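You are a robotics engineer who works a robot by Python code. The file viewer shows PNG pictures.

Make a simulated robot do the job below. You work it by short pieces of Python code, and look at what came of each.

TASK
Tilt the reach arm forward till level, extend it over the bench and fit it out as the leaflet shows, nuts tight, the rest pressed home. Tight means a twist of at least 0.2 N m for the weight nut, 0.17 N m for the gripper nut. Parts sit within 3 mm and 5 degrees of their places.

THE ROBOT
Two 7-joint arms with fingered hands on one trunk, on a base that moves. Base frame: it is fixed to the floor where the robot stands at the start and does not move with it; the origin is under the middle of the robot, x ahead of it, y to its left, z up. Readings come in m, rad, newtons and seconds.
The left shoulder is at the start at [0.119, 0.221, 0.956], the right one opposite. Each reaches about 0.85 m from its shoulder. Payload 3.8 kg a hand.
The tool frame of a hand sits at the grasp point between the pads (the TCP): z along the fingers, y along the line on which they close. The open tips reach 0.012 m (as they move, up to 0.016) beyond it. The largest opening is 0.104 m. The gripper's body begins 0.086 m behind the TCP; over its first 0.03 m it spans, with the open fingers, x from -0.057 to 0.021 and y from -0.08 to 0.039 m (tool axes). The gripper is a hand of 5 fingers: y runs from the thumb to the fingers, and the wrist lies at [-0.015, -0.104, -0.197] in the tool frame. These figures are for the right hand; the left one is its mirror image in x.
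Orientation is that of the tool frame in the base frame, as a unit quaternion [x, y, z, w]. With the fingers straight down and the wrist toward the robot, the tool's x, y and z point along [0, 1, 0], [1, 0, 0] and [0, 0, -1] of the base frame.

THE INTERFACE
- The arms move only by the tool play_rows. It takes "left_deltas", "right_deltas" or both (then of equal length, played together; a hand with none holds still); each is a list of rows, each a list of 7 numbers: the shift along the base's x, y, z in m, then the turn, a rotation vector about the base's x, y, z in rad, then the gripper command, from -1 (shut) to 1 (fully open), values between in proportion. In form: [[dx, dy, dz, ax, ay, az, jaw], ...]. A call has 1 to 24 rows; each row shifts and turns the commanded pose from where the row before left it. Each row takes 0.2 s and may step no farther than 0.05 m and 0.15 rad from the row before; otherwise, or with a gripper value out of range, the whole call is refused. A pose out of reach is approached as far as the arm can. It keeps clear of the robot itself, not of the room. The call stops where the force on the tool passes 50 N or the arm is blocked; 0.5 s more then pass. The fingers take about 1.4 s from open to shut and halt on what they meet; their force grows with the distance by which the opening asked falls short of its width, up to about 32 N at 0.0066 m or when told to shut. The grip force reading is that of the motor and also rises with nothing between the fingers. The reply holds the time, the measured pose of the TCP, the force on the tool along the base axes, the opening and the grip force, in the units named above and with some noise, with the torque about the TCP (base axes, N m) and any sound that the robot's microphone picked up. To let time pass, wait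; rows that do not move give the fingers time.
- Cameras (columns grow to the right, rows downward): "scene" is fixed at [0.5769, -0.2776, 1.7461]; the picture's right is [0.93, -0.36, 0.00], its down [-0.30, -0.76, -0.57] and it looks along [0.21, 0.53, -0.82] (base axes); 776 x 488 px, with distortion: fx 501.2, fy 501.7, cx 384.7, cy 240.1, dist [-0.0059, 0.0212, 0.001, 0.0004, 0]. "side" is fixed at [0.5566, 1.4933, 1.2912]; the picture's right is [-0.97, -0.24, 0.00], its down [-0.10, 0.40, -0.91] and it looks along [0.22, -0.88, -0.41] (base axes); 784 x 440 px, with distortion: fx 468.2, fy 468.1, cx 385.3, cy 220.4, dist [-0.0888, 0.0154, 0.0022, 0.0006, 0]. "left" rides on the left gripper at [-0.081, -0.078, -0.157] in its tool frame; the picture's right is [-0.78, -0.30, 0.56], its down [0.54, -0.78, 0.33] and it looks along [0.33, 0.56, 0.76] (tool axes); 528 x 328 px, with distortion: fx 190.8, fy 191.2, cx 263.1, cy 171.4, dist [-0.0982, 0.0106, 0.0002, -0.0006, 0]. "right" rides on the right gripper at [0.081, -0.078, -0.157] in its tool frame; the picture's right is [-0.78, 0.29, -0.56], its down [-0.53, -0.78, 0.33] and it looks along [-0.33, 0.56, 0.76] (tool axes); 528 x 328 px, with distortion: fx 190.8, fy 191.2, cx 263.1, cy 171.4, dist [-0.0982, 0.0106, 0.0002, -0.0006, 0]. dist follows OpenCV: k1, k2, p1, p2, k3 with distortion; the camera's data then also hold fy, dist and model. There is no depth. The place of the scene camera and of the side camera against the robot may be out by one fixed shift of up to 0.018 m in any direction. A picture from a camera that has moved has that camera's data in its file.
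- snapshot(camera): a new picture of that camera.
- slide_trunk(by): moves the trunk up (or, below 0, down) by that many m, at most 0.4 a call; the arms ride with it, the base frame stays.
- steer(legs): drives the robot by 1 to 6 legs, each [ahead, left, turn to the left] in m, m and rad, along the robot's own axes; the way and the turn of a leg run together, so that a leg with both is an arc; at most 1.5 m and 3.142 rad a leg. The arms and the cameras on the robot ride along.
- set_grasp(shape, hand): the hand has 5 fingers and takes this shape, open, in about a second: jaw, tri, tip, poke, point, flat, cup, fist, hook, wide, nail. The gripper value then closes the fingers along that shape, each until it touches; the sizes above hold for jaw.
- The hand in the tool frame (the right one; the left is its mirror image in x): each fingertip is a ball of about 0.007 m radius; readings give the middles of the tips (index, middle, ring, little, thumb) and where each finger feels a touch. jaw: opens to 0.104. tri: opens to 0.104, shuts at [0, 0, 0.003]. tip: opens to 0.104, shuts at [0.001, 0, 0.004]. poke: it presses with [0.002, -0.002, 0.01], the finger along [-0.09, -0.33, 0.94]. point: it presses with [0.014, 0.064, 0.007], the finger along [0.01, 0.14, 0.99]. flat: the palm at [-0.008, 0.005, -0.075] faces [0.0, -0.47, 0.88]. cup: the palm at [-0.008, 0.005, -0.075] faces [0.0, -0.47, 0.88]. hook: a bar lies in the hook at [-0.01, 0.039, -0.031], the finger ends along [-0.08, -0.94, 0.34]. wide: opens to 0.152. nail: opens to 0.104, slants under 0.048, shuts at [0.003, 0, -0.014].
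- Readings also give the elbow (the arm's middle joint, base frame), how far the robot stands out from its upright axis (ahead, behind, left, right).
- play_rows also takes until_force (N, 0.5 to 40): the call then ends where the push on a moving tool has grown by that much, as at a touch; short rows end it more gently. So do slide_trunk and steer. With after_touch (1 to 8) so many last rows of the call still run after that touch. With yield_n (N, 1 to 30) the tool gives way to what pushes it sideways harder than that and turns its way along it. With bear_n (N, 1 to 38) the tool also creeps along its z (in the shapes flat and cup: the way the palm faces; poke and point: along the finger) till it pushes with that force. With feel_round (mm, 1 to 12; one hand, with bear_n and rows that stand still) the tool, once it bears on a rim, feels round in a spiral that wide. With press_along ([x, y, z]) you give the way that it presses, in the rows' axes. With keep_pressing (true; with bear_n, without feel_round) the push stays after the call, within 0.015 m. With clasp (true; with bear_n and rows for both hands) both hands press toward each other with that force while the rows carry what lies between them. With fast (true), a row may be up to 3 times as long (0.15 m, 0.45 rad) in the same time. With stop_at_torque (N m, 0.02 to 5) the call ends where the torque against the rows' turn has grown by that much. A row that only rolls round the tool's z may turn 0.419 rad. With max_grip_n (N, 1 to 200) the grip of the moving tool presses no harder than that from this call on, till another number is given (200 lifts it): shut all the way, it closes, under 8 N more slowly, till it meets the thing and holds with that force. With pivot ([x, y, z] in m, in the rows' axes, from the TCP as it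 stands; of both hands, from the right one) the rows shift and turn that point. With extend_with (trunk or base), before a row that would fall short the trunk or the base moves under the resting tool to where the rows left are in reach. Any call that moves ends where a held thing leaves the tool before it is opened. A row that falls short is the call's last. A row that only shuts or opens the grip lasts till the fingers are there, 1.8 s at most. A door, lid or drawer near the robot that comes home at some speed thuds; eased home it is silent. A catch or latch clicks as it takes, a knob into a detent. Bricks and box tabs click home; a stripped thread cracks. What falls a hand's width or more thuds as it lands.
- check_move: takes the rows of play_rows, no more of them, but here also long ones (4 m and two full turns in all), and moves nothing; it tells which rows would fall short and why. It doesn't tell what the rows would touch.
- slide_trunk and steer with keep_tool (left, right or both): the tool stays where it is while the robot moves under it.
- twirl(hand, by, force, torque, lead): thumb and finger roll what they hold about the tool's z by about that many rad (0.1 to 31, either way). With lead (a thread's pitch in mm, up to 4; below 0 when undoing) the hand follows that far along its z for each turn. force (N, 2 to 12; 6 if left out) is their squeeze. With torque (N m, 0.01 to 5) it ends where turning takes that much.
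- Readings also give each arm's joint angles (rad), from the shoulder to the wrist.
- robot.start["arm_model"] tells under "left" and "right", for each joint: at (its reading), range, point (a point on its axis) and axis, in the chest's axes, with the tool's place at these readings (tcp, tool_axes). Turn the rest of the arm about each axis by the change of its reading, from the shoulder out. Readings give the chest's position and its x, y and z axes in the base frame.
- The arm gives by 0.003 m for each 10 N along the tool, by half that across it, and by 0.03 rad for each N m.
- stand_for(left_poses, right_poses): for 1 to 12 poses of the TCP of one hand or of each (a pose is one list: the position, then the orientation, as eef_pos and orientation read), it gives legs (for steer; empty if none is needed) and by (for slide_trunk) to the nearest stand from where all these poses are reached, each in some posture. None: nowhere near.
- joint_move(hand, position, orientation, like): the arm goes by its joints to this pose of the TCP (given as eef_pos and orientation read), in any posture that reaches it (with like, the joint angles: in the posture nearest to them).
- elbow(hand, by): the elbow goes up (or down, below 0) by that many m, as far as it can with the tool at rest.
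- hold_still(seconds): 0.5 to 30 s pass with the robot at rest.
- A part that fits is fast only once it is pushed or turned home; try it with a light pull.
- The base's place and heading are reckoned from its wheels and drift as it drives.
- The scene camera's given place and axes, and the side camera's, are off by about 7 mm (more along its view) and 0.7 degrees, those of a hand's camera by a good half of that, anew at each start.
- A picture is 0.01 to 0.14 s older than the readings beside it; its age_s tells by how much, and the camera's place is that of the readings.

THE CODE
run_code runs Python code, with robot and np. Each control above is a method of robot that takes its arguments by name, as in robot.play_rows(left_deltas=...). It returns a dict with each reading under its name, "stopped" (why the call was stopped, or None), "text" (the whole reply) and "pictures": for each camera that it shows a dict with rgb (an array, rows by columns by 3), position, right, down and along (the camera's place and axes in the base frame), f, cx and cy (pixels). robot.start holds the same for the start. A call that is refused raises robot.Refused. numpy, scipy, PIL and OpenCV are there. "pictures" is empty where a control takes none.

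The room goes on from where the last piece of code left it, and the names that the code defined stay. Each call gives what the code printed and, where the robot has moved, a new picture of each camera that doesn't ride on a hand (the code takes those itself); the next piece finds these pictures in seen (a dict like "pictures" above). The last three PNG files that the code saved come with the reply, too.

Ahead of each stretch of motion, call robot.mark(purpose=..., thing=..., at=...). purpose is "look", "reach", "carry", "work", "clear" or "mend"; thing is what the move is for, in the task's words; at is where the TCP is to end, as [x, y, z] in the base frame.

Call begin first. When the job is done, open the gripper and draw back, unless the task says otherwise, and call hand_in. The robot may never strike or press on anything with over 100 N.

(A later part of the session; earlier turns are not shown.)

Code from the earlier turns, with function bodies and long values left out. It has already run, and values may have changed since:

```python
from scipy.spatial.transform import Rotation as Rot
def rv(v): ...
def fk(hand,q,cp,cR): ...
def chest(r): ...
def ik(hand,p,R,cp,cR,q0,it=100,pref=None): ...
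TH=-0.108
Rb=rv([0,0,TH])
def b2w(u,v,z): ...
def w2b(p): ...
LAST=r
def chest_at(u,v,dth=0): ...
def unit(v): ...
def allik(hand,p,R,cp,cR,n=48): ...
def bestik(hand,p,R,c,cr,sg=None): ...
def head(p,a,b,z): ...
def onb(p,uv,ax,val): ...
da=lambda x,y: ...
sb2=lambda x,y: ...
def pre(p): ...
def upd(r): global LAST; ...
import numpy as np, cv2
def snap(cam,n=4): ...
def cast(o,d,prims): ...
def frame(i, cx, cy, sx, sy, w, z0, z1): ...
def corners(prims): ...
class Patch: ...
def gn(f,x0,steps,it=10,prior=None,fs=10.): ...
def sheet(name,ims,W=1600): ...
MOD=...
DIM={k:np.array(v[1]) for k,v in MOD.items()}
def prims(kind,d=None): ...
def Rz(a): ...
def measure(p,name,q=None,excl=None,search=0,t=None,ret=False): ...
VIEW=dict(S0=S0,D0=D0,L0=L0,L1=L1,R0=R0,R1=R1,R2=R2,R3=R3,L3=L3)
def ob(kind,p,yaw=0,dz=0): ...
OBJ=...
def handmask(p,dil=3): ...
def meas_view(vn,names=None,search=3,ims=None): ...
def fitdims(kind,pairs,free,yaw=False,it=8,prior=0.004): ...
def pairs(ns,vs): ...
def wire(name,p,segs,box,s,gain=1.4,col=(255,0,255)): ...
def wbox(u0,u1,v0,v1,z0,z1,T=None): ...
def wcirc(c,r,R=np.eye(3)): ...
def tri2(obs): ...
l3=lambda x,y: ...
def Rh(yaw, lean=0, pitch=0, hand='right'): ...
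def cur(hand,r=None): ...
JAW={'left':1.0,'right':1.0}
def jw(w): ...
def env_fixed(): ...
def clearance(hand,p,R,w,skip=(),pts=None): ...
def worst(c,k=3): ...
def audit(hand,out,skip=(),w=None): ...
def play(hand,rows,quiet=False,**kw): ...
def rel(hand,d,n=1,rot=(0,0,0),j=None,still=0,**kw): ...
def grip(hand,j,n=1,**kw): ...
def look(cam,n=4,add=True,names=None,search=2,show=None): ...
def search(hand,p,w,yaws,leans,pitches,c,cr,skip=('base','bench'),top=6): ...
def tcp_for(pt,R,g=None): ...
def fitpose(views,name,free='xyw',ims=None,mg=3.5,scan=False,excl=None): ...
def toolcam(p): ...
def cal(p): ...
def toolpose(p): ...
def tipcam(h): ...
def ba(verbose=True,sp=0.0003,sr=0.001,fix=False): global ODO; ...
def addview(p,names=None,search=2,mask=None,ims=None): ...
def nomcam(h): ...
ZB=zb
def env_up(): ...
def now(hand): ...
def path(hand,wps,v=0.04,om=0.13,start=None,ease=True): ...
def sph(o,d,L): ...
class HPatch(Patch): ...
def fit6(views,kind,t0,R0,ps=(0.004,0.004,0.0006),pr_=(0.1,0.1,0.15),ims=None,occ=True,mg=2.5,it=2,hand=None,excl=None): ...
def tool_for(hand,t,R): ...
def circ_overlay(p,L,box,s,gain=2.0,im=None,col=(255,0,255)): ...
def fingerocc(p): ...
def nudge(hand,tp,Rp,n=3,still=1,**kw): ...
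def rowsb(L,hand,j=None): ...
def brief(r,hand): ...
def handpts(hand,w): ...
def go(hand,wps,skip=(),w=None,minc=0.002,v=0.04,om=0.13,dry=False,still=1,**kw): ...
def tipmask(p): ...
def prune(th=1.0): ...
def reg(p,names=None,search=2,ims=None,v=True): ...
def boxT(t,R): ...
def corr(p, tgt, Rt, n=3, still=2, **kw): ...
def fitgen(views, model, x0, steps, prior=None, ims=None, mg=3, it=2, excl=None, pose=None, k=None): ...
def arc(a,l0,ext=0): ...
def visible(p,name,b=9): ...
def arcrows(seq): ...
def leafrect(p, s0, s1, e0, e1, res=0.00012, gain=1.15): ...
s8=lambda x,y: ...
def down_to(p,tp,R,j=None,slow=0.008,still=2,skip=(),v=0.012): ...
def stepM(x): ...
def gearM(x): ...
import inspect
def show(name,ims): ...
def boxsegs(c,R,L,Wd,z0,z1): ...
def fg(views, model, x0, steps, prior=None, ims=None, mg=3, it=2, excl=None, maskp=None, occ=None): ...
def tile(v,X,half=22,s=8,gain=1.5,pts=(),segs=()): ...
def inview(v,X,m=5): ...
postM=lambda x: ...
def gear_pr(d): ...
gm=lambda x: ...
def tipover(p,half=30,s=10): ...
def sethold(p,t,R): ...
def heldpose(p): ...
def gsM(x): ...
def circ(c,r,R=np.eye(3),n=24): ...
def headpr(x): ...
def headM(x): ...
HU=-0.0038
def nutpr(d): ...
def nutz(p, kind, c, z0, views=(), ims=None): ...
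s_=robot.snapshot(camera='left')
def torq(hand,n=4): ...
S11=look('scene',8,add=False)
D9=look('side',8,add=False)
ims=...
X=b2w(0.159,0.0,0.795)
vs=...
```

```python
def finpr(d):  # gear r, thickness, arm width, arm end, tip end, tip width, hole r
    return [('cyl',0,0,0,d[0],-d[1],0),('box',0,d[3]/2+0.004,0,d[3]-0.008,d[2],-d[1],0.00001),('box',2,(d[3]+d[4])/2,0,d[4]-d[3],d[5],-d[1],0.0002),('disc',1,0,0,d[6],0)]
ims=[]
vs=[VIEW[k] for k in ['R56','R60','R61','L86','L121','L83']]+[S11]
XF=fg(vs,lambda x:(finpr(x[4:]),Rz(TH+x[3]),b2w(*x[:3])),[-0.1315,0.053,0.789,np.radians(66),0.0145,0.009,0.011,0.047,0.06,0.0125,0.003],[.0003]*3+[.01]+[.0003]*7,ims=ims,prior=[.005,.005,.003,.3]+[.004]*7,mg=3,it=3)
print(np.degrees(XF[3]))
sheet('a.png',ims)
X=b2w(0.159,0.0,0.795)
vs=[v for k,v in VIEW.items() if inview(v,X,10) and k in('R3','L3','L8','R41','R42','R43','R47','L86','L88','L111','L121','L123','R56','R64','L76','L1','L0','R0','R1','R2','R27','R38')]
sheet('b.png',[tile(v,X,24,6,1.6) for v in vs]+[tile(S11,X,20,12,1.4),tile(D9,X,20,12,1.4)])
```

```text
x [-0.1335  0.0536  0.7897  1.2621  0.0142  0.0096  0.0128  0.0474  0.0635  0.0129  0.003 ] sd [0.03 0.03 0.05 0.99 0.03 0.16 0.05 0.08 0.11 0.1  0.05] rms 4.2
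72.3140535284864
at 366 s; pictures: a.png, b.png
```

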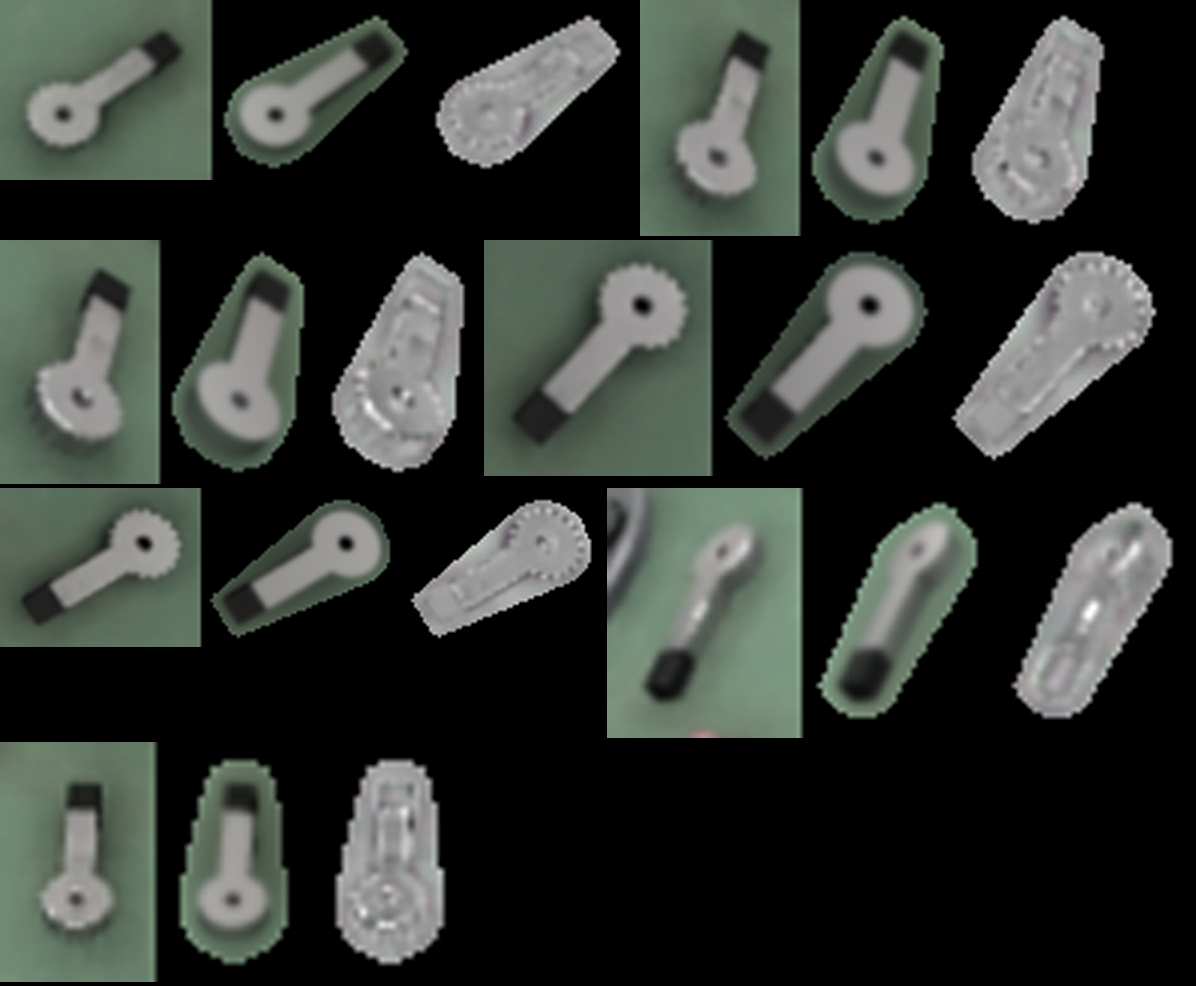

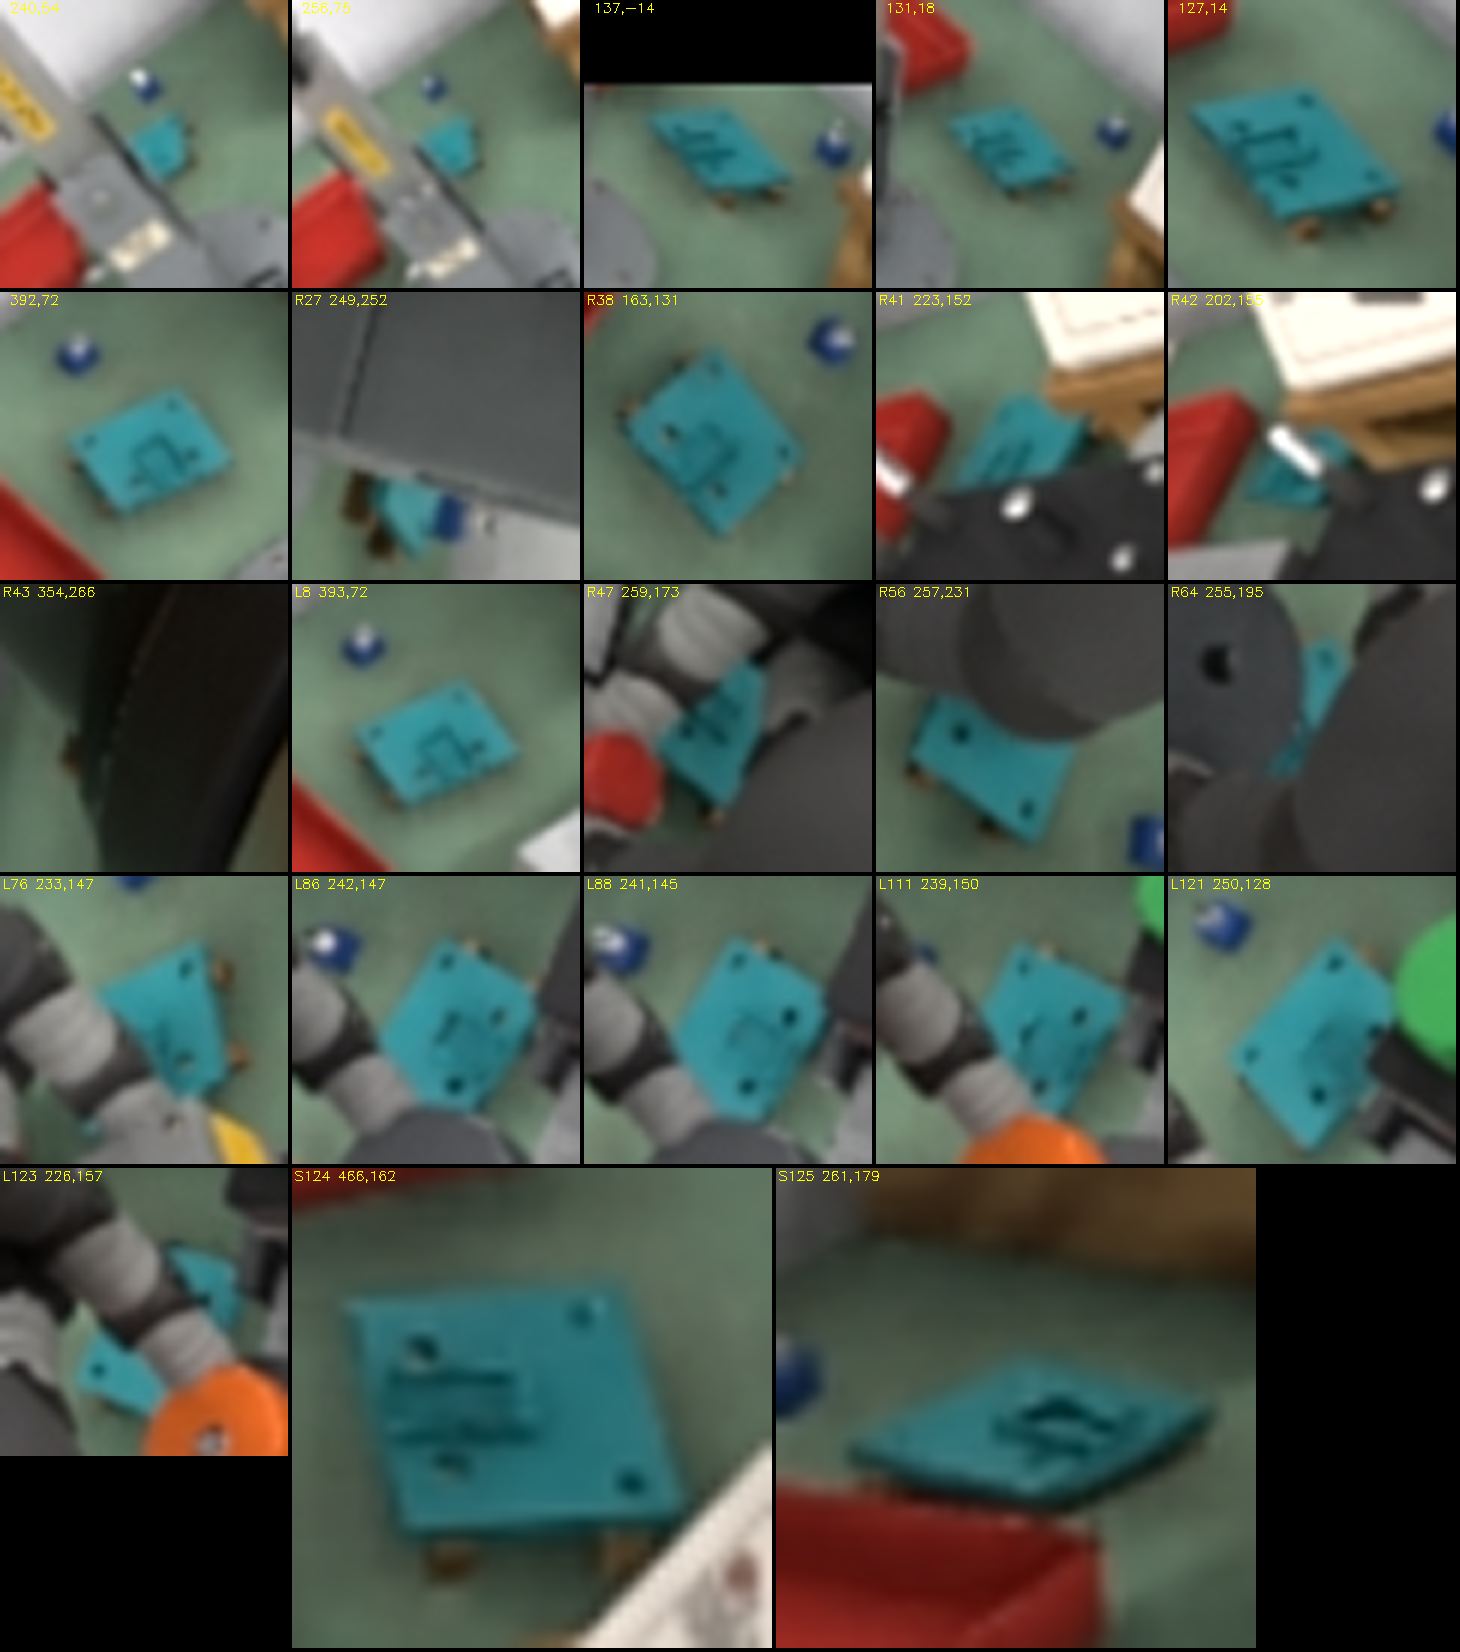

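```python
MOD['finger']=(finpr,None); DIM['finger']=XF[4:].copy()
OBJ['finger1']=dict(kind='finger',p=b2w(*XF[:3]),yaw=TH+XF[3],flat=True)
TN=['L','W','th','sx','sy','px','py','kx','kl','kw','kh','hr']
def tealpr(d):
    L,W_,th,sx,sy,px,py,kx,kl,kw,kh,hr=d
    return [('box',0,0,0,L,W_,-th,0)]+frame(2,kx,0,kl,kw,0.0018,0,kh)+[('disc',1,sx,s*sy,hr,0) for s in(-1,1)]+[('disc',3,px,s*py,hr+0.0003,0) for s in(-1,1)]
ims=[]
for k in('R3','L3','R2'): VIEW[k]['name']=k
vs=[VIEW[k] for k in ['R38','L8','R3']]+[S11,D9]
XT=fg(vs,lambda x:(tealpr(x[4:]),Rz(TH+x[3]),b2w(*x[:3])),[0.159,0.0,0.795,np.radians(171),0.054,0.062,0.004,-0.020,0.023,0.016,0.0155,0.012,0.025,0.0135,0.004,0.0028],[.0003]*3+[.01]+[.0003]*12,ims=ims,prior=[.005,.005,.005,.3]+[.004]*12,mg=2,it=3)
print(np.degrees(XT[3]),dict(zip(TN,np.round(XT[4:]*1e3,1))))
XF2=fg([S11,VIEW['L86']] if inview(VIEW['L86'],b2w(-0.08,-0.49,0.788),15) else [S11],lambda x:(prims('finger'),Rz(TH+x[3]),b2w(*x[:3])),[-0.078,-0.464,0.7897,np.radians(-95)],[.0003]*3+[.01],ims=ims,prior=[.005,.005,.0002,.3],mg=3,it=3)
print(np.degrees(XF2[3]))
sheet('a.png',ims)
```

```text
x [ 0.1546  0.0033  0.7935  2.9575  0.0572  0.0615  0.0098 -0.0206  0.0235  0.0153  0.0144  0.0116  0.0241  0.0123  0.0028  0.0046] sd [0.2  0.14 0.18 5.46 0.32 0.32 0.52 0.52 0.44 0.45 0.4  0.35 0.57 0.39 0.44 0.38] rms 5.3
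169.45386074567432 {'L': np.float64(57.2), 'W': np.float64(61.5), 'th': np.float64(9.8), 'sx': np.float64(-20.6), 'sy': np.float64(23.5), 'px': np.float64(15.3), 'py': np.float64(14.4), 'kx': np.float64(11.6), 'kl': np.float64(24.1), 'kw': np.float64(12.3), 'kh': np.float64(2.8), 'hr': np.float64(4.6)}
x [-0.08   -0.4622  0.7896 -1.7495] sd [0.09 0.1  0.2  3.33] rms 5.0
-100.23783072366331
at 366 s; pictures: a.png
```

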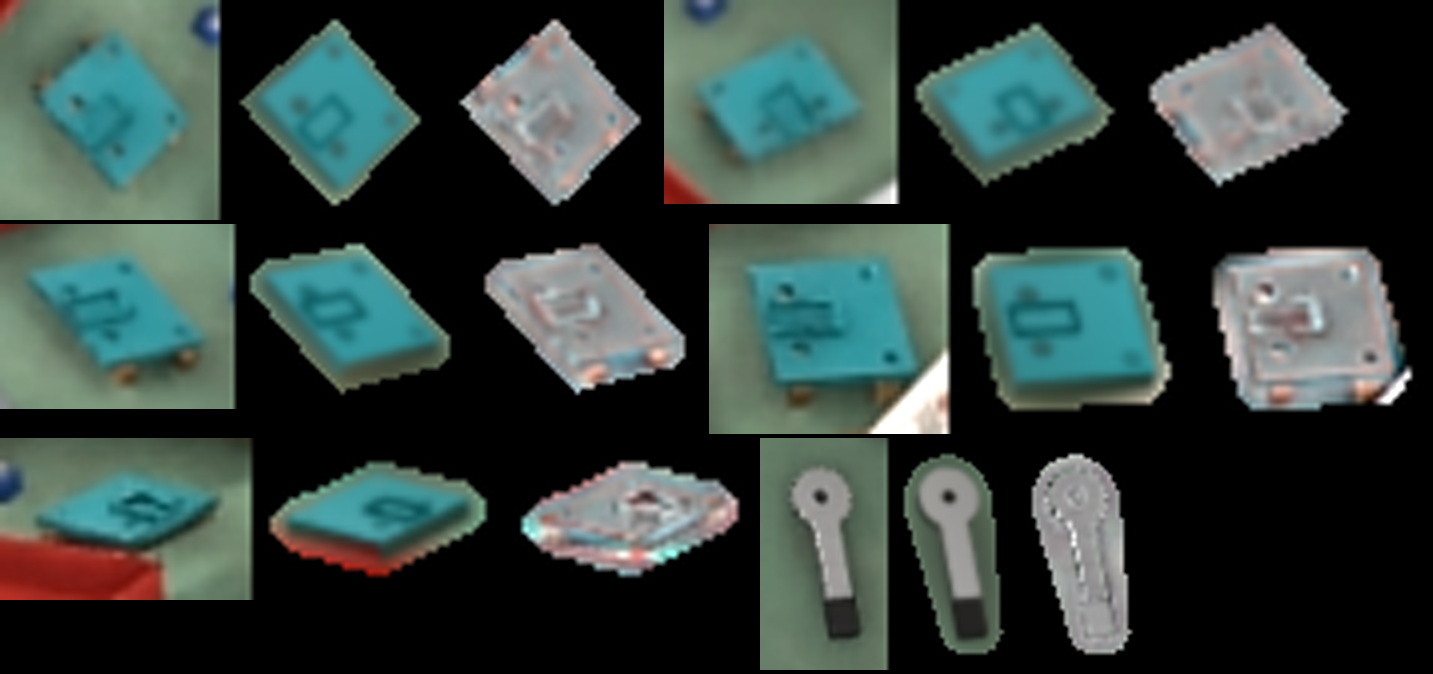

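```python
print(robot.start['arm_model']['right'])
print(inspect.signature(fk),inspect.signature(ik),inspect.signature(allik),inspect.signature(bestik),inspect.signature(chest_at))
for h_ in (-0.06,0,0.05,0.1,0.15,0.2,0.3):
    try:
        c,cr=chest_at(h_); print(h_,c,np.degrees(np.arcsin(-cr[2,0])))
    except Exception as e: print(e)
print(chest(LAST))
def sphsegs(v,c,r,n=24):
    d=unit(c-cal(v)['position']); e1=unit(np.cross(d,[0,0,1.])); e2=np.cross(d,e1)
    P=[c+r*(e1*np.cos(a)+e2*np.sin(a)) for a in np.linspace(0,2*np.pi,n+1)]; return list(zip(P[:-1],P[1:]))
ims=[]
for hand in('right','left'):
    t1,R1_=cur(hand); Wp=t1+R1_@np.array([-0.015 if hand=='right' else 0.015,-0.104,-0.197]); E=np.array(LAST[hand+'_elbow'])
    for v in(S11,D9):
        ims.append(tile(v,Wp-[0,0,0.04],75,5,1.6,segs=sphsegs(v,Wp,0.04)+[(Wp,E),(Wp,t1)],pts=[Wp]))
sheet('a.png',ims)
```

```text
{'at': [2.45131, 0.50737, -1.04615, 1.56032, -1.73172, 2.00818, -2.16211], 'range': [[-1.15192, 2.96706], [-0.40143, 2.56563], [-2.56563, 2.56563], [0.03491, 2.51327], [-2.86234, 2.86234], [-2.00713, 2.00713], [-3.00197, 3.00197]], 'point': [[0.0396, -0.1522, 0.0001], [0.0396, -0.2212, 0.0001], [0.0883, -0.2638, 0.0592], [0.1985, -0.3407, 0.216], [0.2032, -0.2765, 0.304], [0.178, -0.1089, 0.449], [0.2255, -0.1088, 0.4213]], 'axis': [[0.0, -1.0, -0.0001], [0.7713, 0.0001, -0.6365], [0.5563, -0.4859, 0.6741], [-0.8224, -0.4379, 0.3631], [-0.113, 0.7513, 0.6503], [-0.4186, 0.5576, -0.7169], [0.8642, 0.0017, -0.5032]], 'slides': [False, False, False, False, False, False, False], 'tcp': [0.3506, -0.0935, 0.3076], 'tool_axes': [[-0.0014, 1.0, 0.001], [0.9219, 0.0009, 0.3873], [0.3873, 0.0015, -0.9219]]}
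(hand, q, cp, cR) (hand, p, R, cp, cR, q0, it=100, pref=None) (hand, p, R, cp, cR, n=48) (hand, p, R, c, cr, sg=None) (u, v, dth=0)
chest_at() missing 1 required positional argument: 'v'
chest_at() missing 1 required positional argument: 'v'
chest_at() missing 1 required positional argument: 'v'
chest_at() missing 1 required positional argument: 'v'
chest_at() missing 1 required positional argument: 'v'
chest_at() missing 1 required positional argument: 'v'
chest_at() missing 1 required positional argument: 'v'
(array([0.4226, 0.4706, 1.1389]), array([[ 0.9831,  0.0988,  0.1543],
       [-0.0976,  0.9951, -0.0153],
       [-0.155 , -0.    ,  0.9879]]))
at 366 s; pictures: a.png
```

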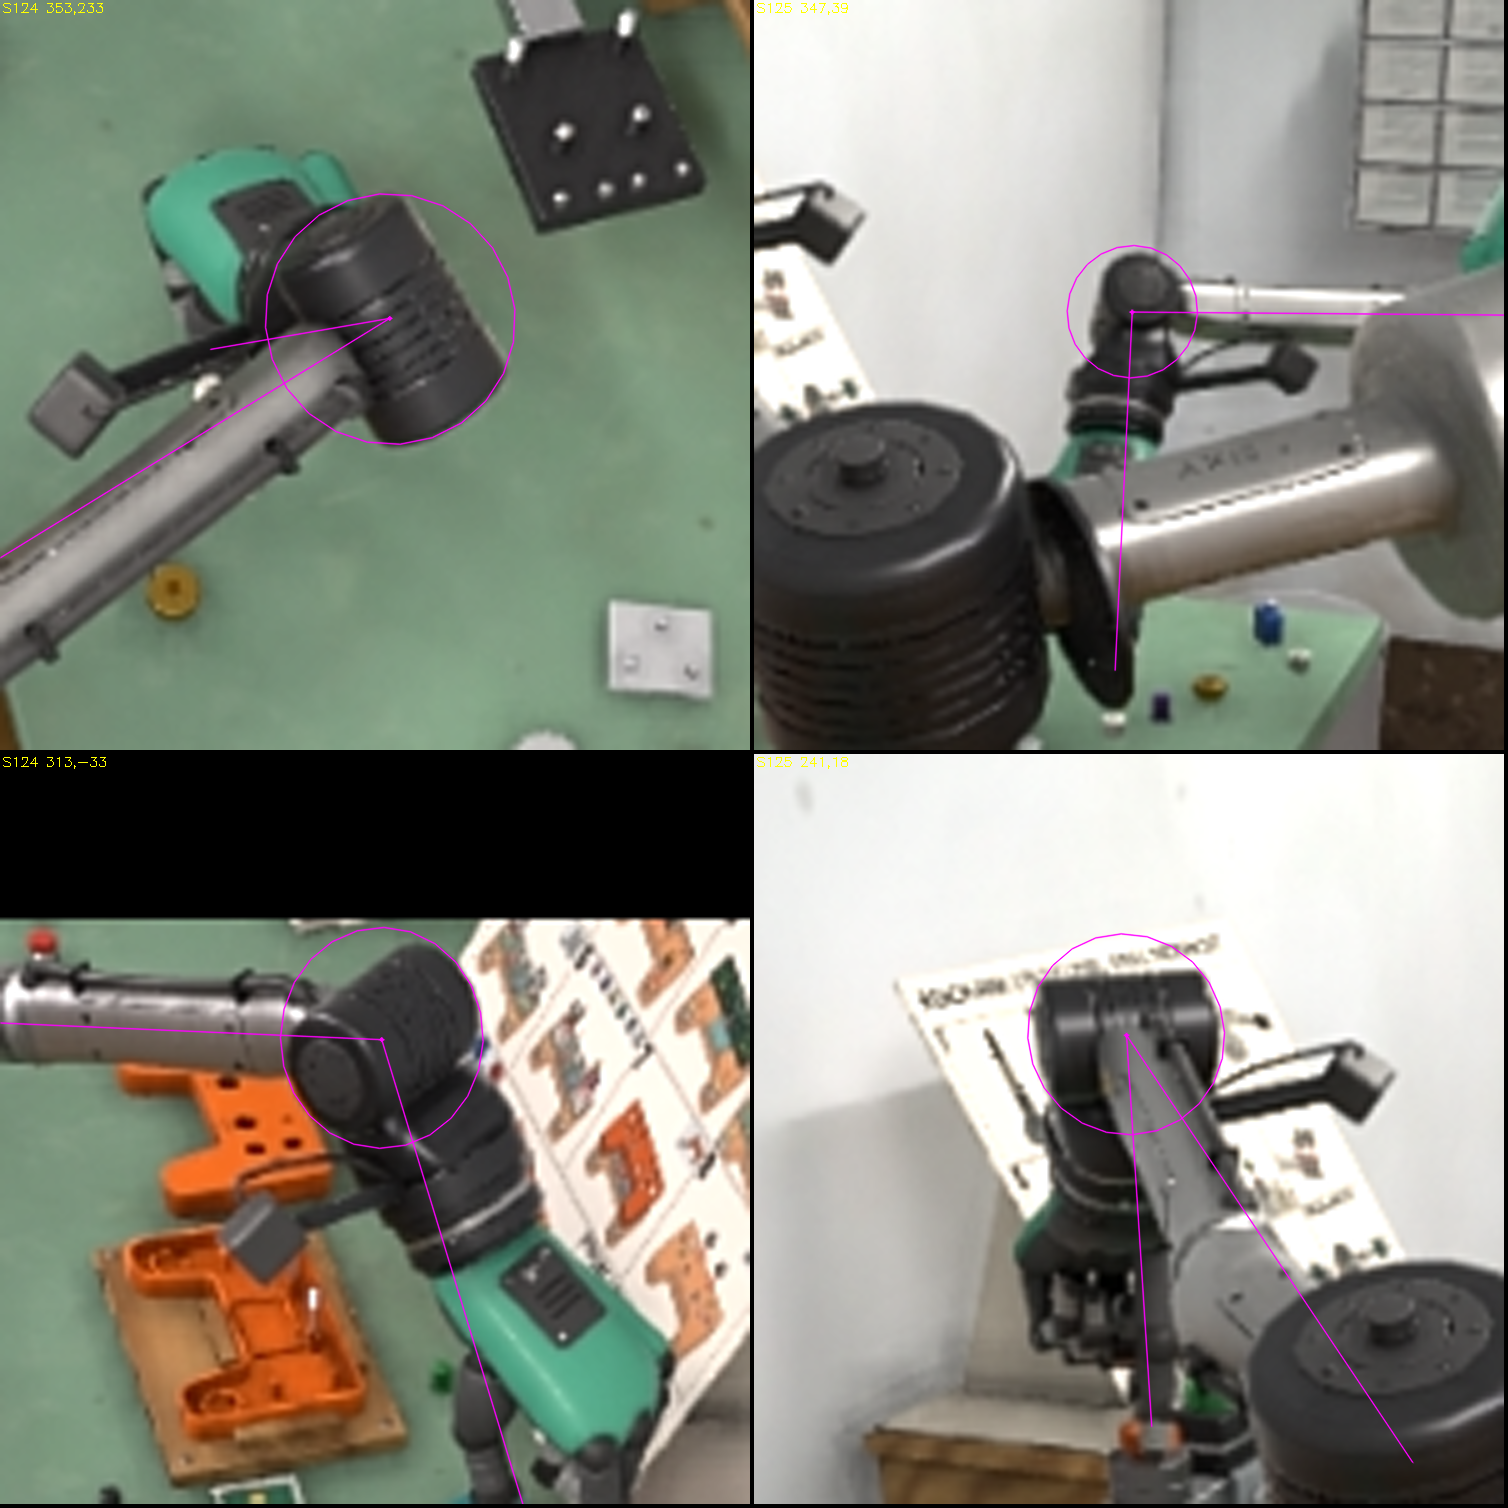

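```python
_hp_old=handpts
def handpts(hand,w):
    P=_hp_old(hand,w); P=P[~((P[:,3]>0.0395))]
    s=1 if hand=='right' else -1
    ex=[[-0.015*s,-0.104+0.602*k,-0.197+0.799*k,r] for k,r in((0,0.042),(0.03,0.031),(0.045,0.032),(0.06,0.032),(0.075,0.031),(0.088,0.029))]
    return np.r_[P,ex]
c,cr=chest(LAST)
print(bestik('right',b2w(0,0,0.95),Rh(0,0),c,cr,-1))
OBJ['teal']=dict(kind='teal',p=b2w(*XT[:3]),yaw=TH+XT[3],flat=True); MOD['teal']=(tealpr,None); DIM['teal']=XT[4:].copy(); DIM['teal'][2]=0.004; DIM['teal'][11]=0.003
OBJ['finger2']=dict(kind='finger',p=b2w(*XF2[:3]),yaw=TH+XF2[3],flat=True)
tpT=b2w(0.1546,0.0033,0.7954)
for hand in('right','left'):
    print(hand,[(y,round(float(bestik(hand,tpT,Rh(y,0,0,hand),c,cr,-1)[0]),2),worst(clearance(hand,tpT,Rh(y,0,0,hand),0.07,('bench',)),1)) for y in(-30,-20,-10.5,0,10,20)])
def chk(hand,wps):
    p0,R0=cur(hand); rows=[]
    for pt,R in wps:
        rows.append([float(x) for x in np.r_[pt-p0,Rot.from_matrix(R@R0.T).as_rotvec(),0]]); p0,R0=pt,R
    return robot.check_move(**{hand+'_deltas':rows})['text']
print(chk('right',[(b2w(-0.1,-0.2,1.0),Rh(60,0)),(b2w(0.05,0.0,1.02),Rh(0,0)),(b2w(0.155,0.0,0.95),Rh(-10.5,0)),(tpT,Rh(-10.5,0))]))
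Rq=lambda R:[float(x) for x in Rot.from_matrix(R).as_quat()]
print(robot.stand_for(right_poses=[[float(x) for x in tpT]+Rq(Rh(-10.5,0))])['text'])
f1=OBJ['finger1']['p']-[0,0,0.0094-0.0126]
for dl in(40,50,60,75,90):
    y1=72.3+dl; y2=-90+dl
    pv=b2w(HU-0.0155,-0.2711,0.926)
    print(dl,'pick',round(float(bestik('right',f1,Rh(y1,0),c,cr,-1)[0]),2),worst(clearance('right',f1,Rh(y1,0),0.038,('bench',)),2),'place',round(float(bestik('right',pv,Rh(y2,0),c,cr,-1)[0]),2),worst(clearance('right',pv,Rh(y2,0),0.032,('headp',)),2))
```

```text
(np.float64(0.7515176322405166), array([ 1.9759,  0.4437, -1.8141,  1.7166,  1.132 , -1.2419,  1.4003]), array([0.6978, 0.1211, 1.1942]))
right [(-30, -1.0, [('orange2', 15.9)]), (-20, -1.0, [('step', 13.5)]), (-10.5, 0.29, [('green2', 8.3)]), (0, 0.38, [('green2', 8.0)]), (10, 0.43, [('step', 15.0)]), (20, 0.44, [('w2on', 8.2)])]
left [(-30, 0.32, [('step', 2.4)]), (-20, 0.37, [('gear', 11.0)]), (-10.5, 0.36, [('orange2', 15.9)]), (0, 0.31, [('step', 11.9)]), (10, 0.19, [('green2', 7.1)]), (20, -1.0, [('green2', 9.9)])]
right hand would fall short: row 4 (row 4: the arm would meet the other arm; short by 0.076 m and 0.0 rad; the last pose is in reach with the trunk moved by -0.1 m; with extend_with the robot looks for a place from which the rows are in reach)
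right fingertips at the last pose, as now bent (base frame): [[1.14, 0.387, 0.793], [1.116, 0.385, 0.844], [1.107, 0.371, 0.852], [1.103, 0.36, 0.859], [1.1, 0.399, 0.794]]
legs: [[0.0, 0.0, 0.262]]
by: -0.1
40 pick 0.86 [('step', 29.3), ('tower', 31.7)] place 0.45 [('gN0', -1.4), ('gF0', -0.5)]
50 pick 0.8 [('step', 15.8), ('green2', 16.4)] place 0.56 [('gF0', 0.4), ('gN0', 2.5)]
60 pick 0.73 [('green2', 2.5), ('step', 6.3)] place 0.54 [('pivF', 3.0), ('gF0', 3.3)]
75 pick 0.62 [('green2', -7.0), ('step', -2.2)] place 0.52 [('pivF', -3.5), ('gF0', 8.8)]
90 pick 0.51 [('orange2', -6.0), ('post', -4.4)] place 0.53 [('pivF', -5.6), ('pivN', 12.5)]
at 366 s; pictures: scene, side
```

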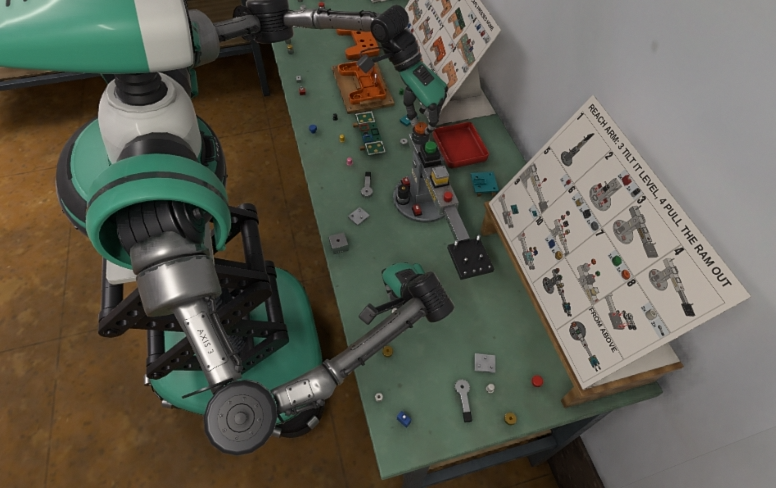

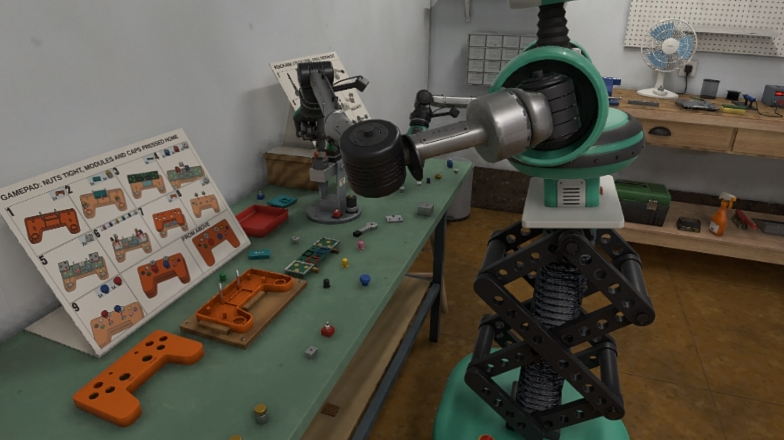

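```python
t1,R1_=cur('left'); rest=b2w(-0.16,0.42,1.06)
robot.mark(purpose='clear',thing='orange weight nut',at=[float(x) for x in rest])
r=play('left',rowsb([[0,0,0]],'left',jw(0.042)),quiet=True)
t1,R1_=cur('left')
r=go('left',[(t1+[0,0,0.04],R1_,None,0.02),(b2w(-0.06,0.18,1.03),R1_,None),(rest,Rh(-45,0,0,'left'),None)],skip=('orange2','w1on','w2on'),still=0)
p=look('right',4,add=False); ims=[]
reg(p,['spacer1','purple','brass1','pink','yellow'],ims=ims)
S11=look('scene',6,add=False)
print(w2b(OBJ['spacer1']['p']))
x=fg([p],lambda x:(prims('spacer'),np.eye(3),b2w(*x)),w2b(OBJ['spacer1']['p']),[.0002]*3,prior=[.003,.003,.0001],ims=ims,occ=True)
print(chk('right',[(b2w(-0.1,-0.2,1.0),Rh(60,0)),(b2w(0.05,0.0,1.02),Rh(0,0)),(b2w(0.155,0.0,0.95),Rh(-10.5,0)),(tpT,Rh(-10.5,0))]))
sheet('a.png',ims+[tile(S11,b2w(-0.0035,0.03,0.95),30,10,1.5)])
```

```text
rows 14 clear [('post', 14.9), ('step', 17.5), ('green2', 23.4), ('tower', 31.5)] ik [0.87, 0.79, 0.62, 0.56, 0.64, 0.65]
left t 371.1  | b [-0.1594  0.4226  1.0591] yaw -45.3 z [-0.002  0.004 -1.   ] F [-0.5 -0.5 -1.4]  T [ 0.01 -0.04  0.02] w 0.0429 g 0.1 tips [[0.2, 27.5, 4.0], [-0.5, -29.2, 3.2]] elb [-0.54  0.52  1.17] q [ 1.28  1.77 -0.84  1.86  2.13 -1.32 -0.66]
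R126 dp [ 0.1 -0.1  0.1 -0.1 -0.1  0. ] [('purple', 0.05), ('brass1', 0.05), ('pink', 0.01)] dropped []
[-0.1577 -0.2759  0.79  ]
x [-0.1577 -0.2757  0.79  ] sd [0.06 0.06 0.08] rms 3.5
every row is in reach
right fingertips at the last pose, as now bent (base frame): [[1.14, 0.387, 0.793], [1.116, 0.385, 0.844], [1.107, 0.371, 0.852], [1.103, 0.36, 0.859], [1.1, 0.399, 0.794]]
at 371 s; pictures: scene, side, a.png
```

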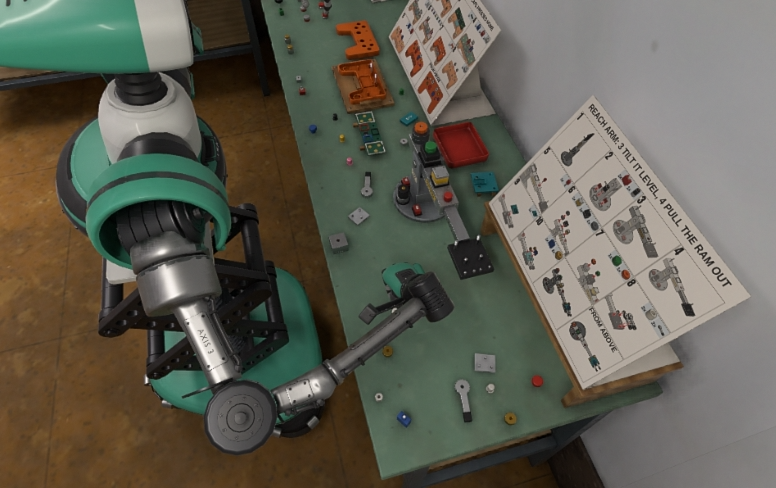

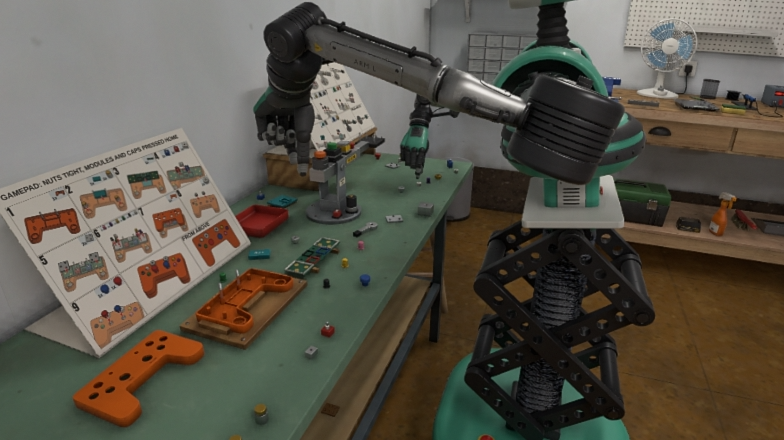

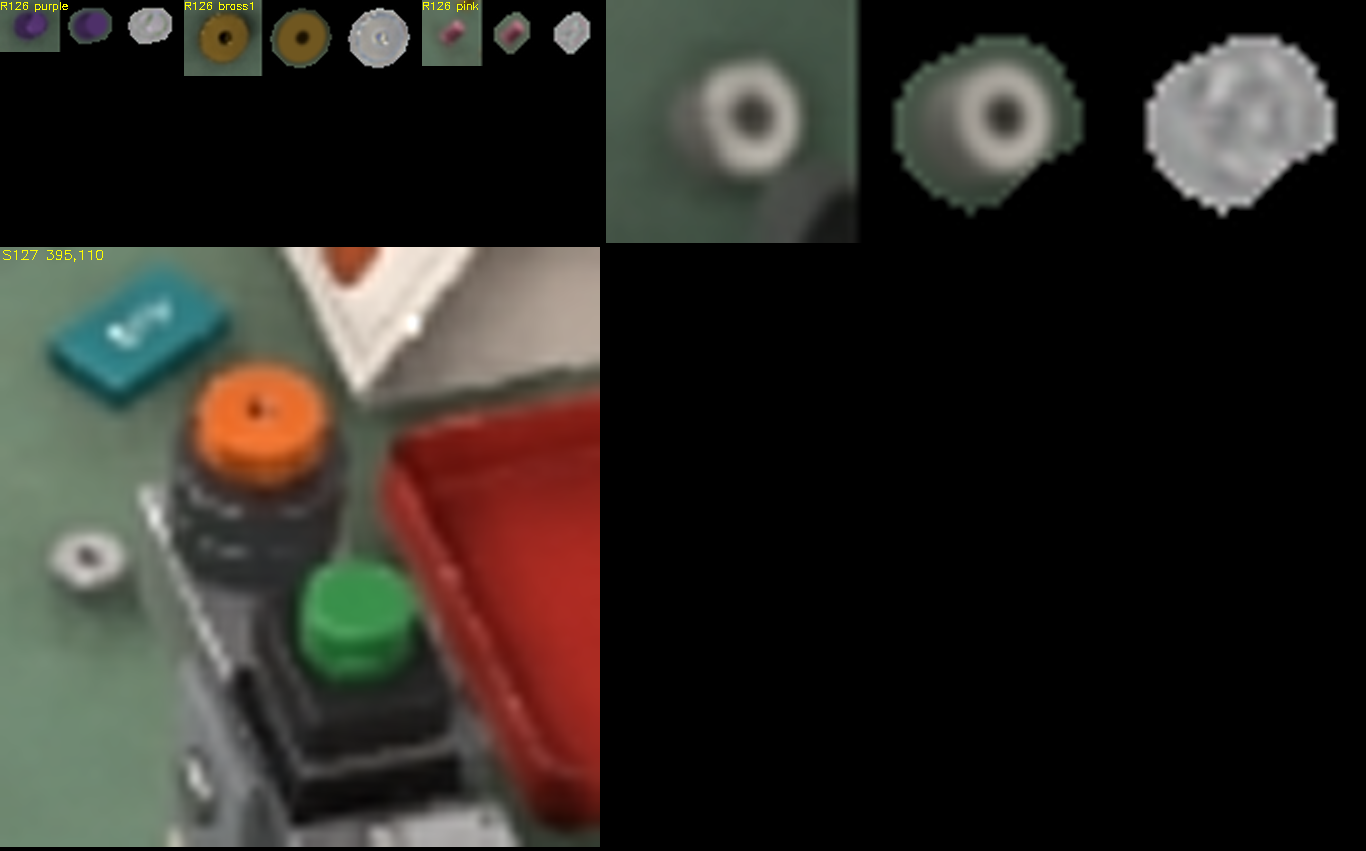

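```python
print([(pt,np.round(Rh(95,0,pt)[2],3)) for pt in(3,-3)])
PT=3 if Rh(95,0,3)[2,1]>0 else -3   # index side higher, thumb lower
def low_grasp(c,yaw,gy=-0.0012,dz=0.0079):
    R=Rh(yaw,0,PT); ball=np.array(c,float); ball[2]=ZB+dz
    return tcp_for(ball,R,np.array([0.0002,gy,0.0035])),R
OBJ['spacer1']['p']=b2w(*x)
tp,R=low_grasp(OBJ['spacer1']['p'],95)
robot.mark(purpose='reach',thing='first white spacer',at=[float(x) for x in tp])
r=down_to(p,tp,R,skip=('spacer1',))
p=look('right',4,add=False); reg(p,['purple','brass1','pink','yellow']); ims=[]
x=fg([p],lambda x:(prims('spacer'),np.eye(3),b2w(*x)),w2b(OBJ['spacer1']['p']),[.0002]*3,prior=[.003,.003,.0001],ims=ims,occ=True)
tp,R=low_grasp(b2w(*x),95)
err=Rb.T@(toolpose(p)[0]-tp); print('err',np.round(err*1e3,1))
sheet('a.png',ims+[tipover(p,35)])
```

```text
[(3, array([ 0.   ,  0.052, -0.999])), (-3, array([ 0.   , -0.052, -0.999]))]
rows 5 clear [('bench', -0.5), ('purple', 11.4), ('greynut', 40.0), ('brass1', 50.3)] ik [0.68, 0.74, 0.74]
right t 372.6  | b [-0.1592 -0.2732  0.7935] yaw 94.9 z [-0.005  0.05  -0.999] F [ 0.3 -0.9  2.8] Fm [-0.1 -0.2  2.5] T [-0.1  -0.    0.04] w 0.0254 g 0.1 tips [[0.0, 20.0, 3.9], [0.1, -21.1, 3.2]] elb [-0.45 -0.47  1.  ] q [ 0.35  1.12 -0.34  1.78  1.79 -1.39 -1.38]
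   > right_touch: [-, -, -, -, [0.0036, -0.0249, 0.0119]]
R128 dp [ 0.1 -0.3 -0.1 -0.4  0.   0.5] [('purple', 0.07), ('brass1', 0.11), ('pink', 0.15)] dropped []
x [-0.1578 -0.2754  0.79  ] sd [0.1  0.1  0.11] rms 4.6
err [0.6 0.2 1.7]
at 373 s; pictures: scene, side, a.png
```

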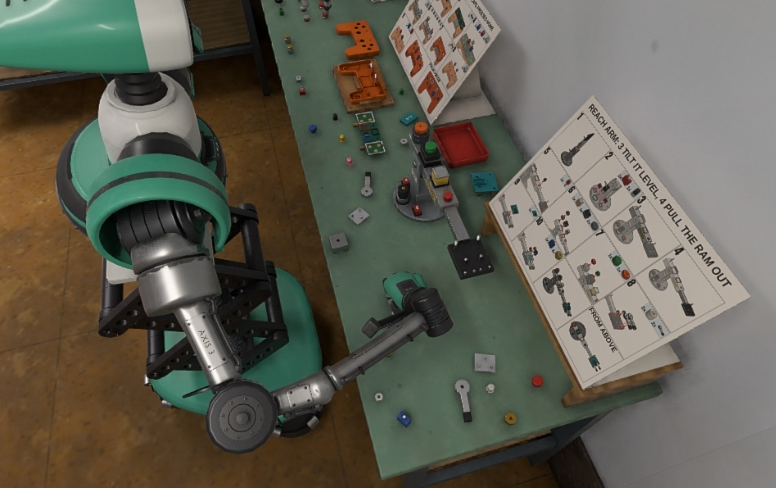

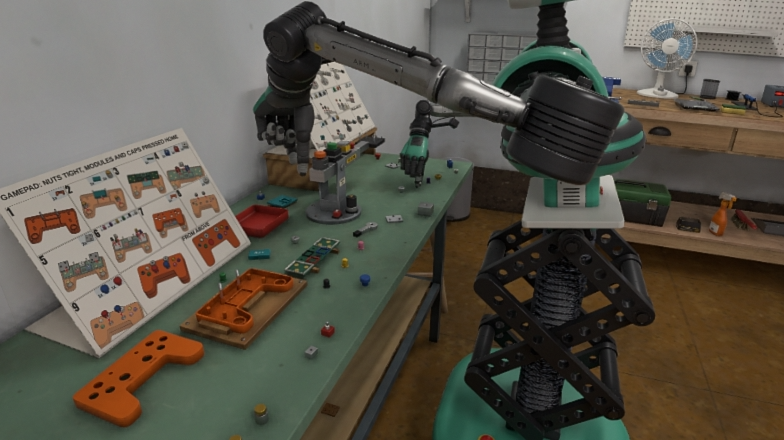

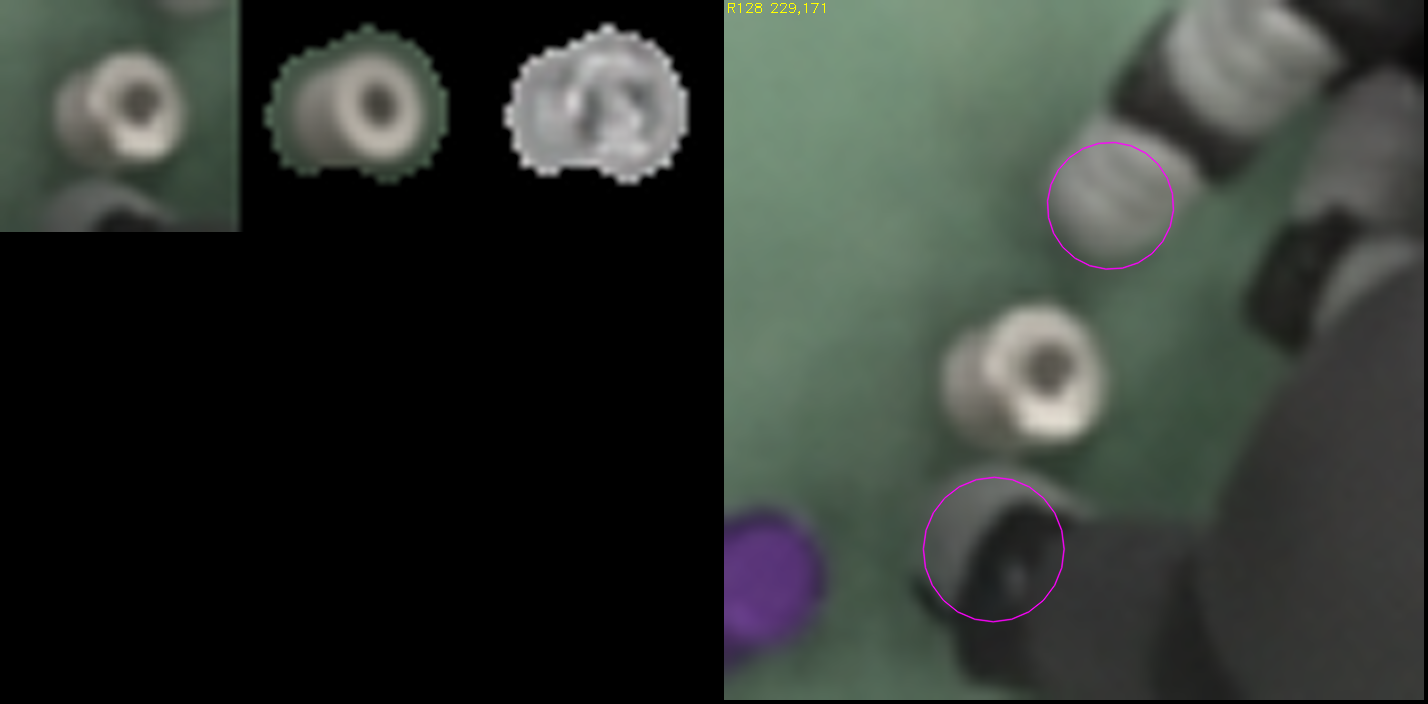

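```python
PT=0
t0,R0_=toolpose(p); w=Rot.from_matrix(Rh(95,0,0.3)@R0_.T).as_rotvec()
r=play('right',[[float(a) for a in np.r_[Rb@np.array([-0.0005,0.0,0.0]),w,JAW['right']]]]+[[0,0,0,0,0,0,-1.]]*4,max_grip_n=10)
OBJ['spacer1']['gone']=True
p=look('right',4,add=False); reg(p,['purple','brass1','pink','yellow']); ims=[]
t,R=fit6([p],'spacer',b2w(*x),np.eye(3),ps=(0.002,0.002,0.0002),pr_=(0.003,0.003,0.001),ims=ims)
fit6([p],'spacer',b2w(*x),np.eye(3),ps=(0.002,0.002,0.0002),pr_=(0.2,0.2,0.001),ims=ims)
sethold(p,t,np.eye(3)); pS=p
sheet('a.png',ims+[tipover(p,30,14)])
```

```text
right t 374.9  | b [-0.1593 -0.2732  0.7921] yaw 95.2 z [ 0.001  0.006 -1.   ] F [0.  0.6 0.2] Fm [ 0.1 -0.1  1.2] T [ 0.03 -0.01  0.01] w 0.0061 g 9.7 tips [[1.2, 7.7, 3.9], [0.2, -13.9, 2.9]] elb [-0.45 -0.47  1.01] q [ 0.36  1.12 -0.36  1.81  1.75 -1.39 -1.35]
   > right_touch: [[0.0011, 0.0058, 0.0053], -, -, -, [-0.0003, -0.0089, 0.0031]]
R129 dp [-0.7 -0.7 -0.3 -0.4  0.3  0.2] [('purple', 0.04), ('brass1', 0.05), ('pink', 0.08)] dropped []
spacer at [-0.1574 -0.2755  0.7901] yaw 6.2 tilt(u,v) [0. 0.] rms 2.9 sd [0.15 0.37 0.14] [0.1 0.1 0. ]
spacer at [-0.1573 -0.2753  0.7902] yaw 6.1 tilt(u,v) [2.5 2.8] rms 2.7 sd [0.18 0.33 0.13] [2.8 2.  0. ]
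in tool [-0.0008 -0.0016  0.0035]
at 375 s; pictures: scene, side, a.png
```

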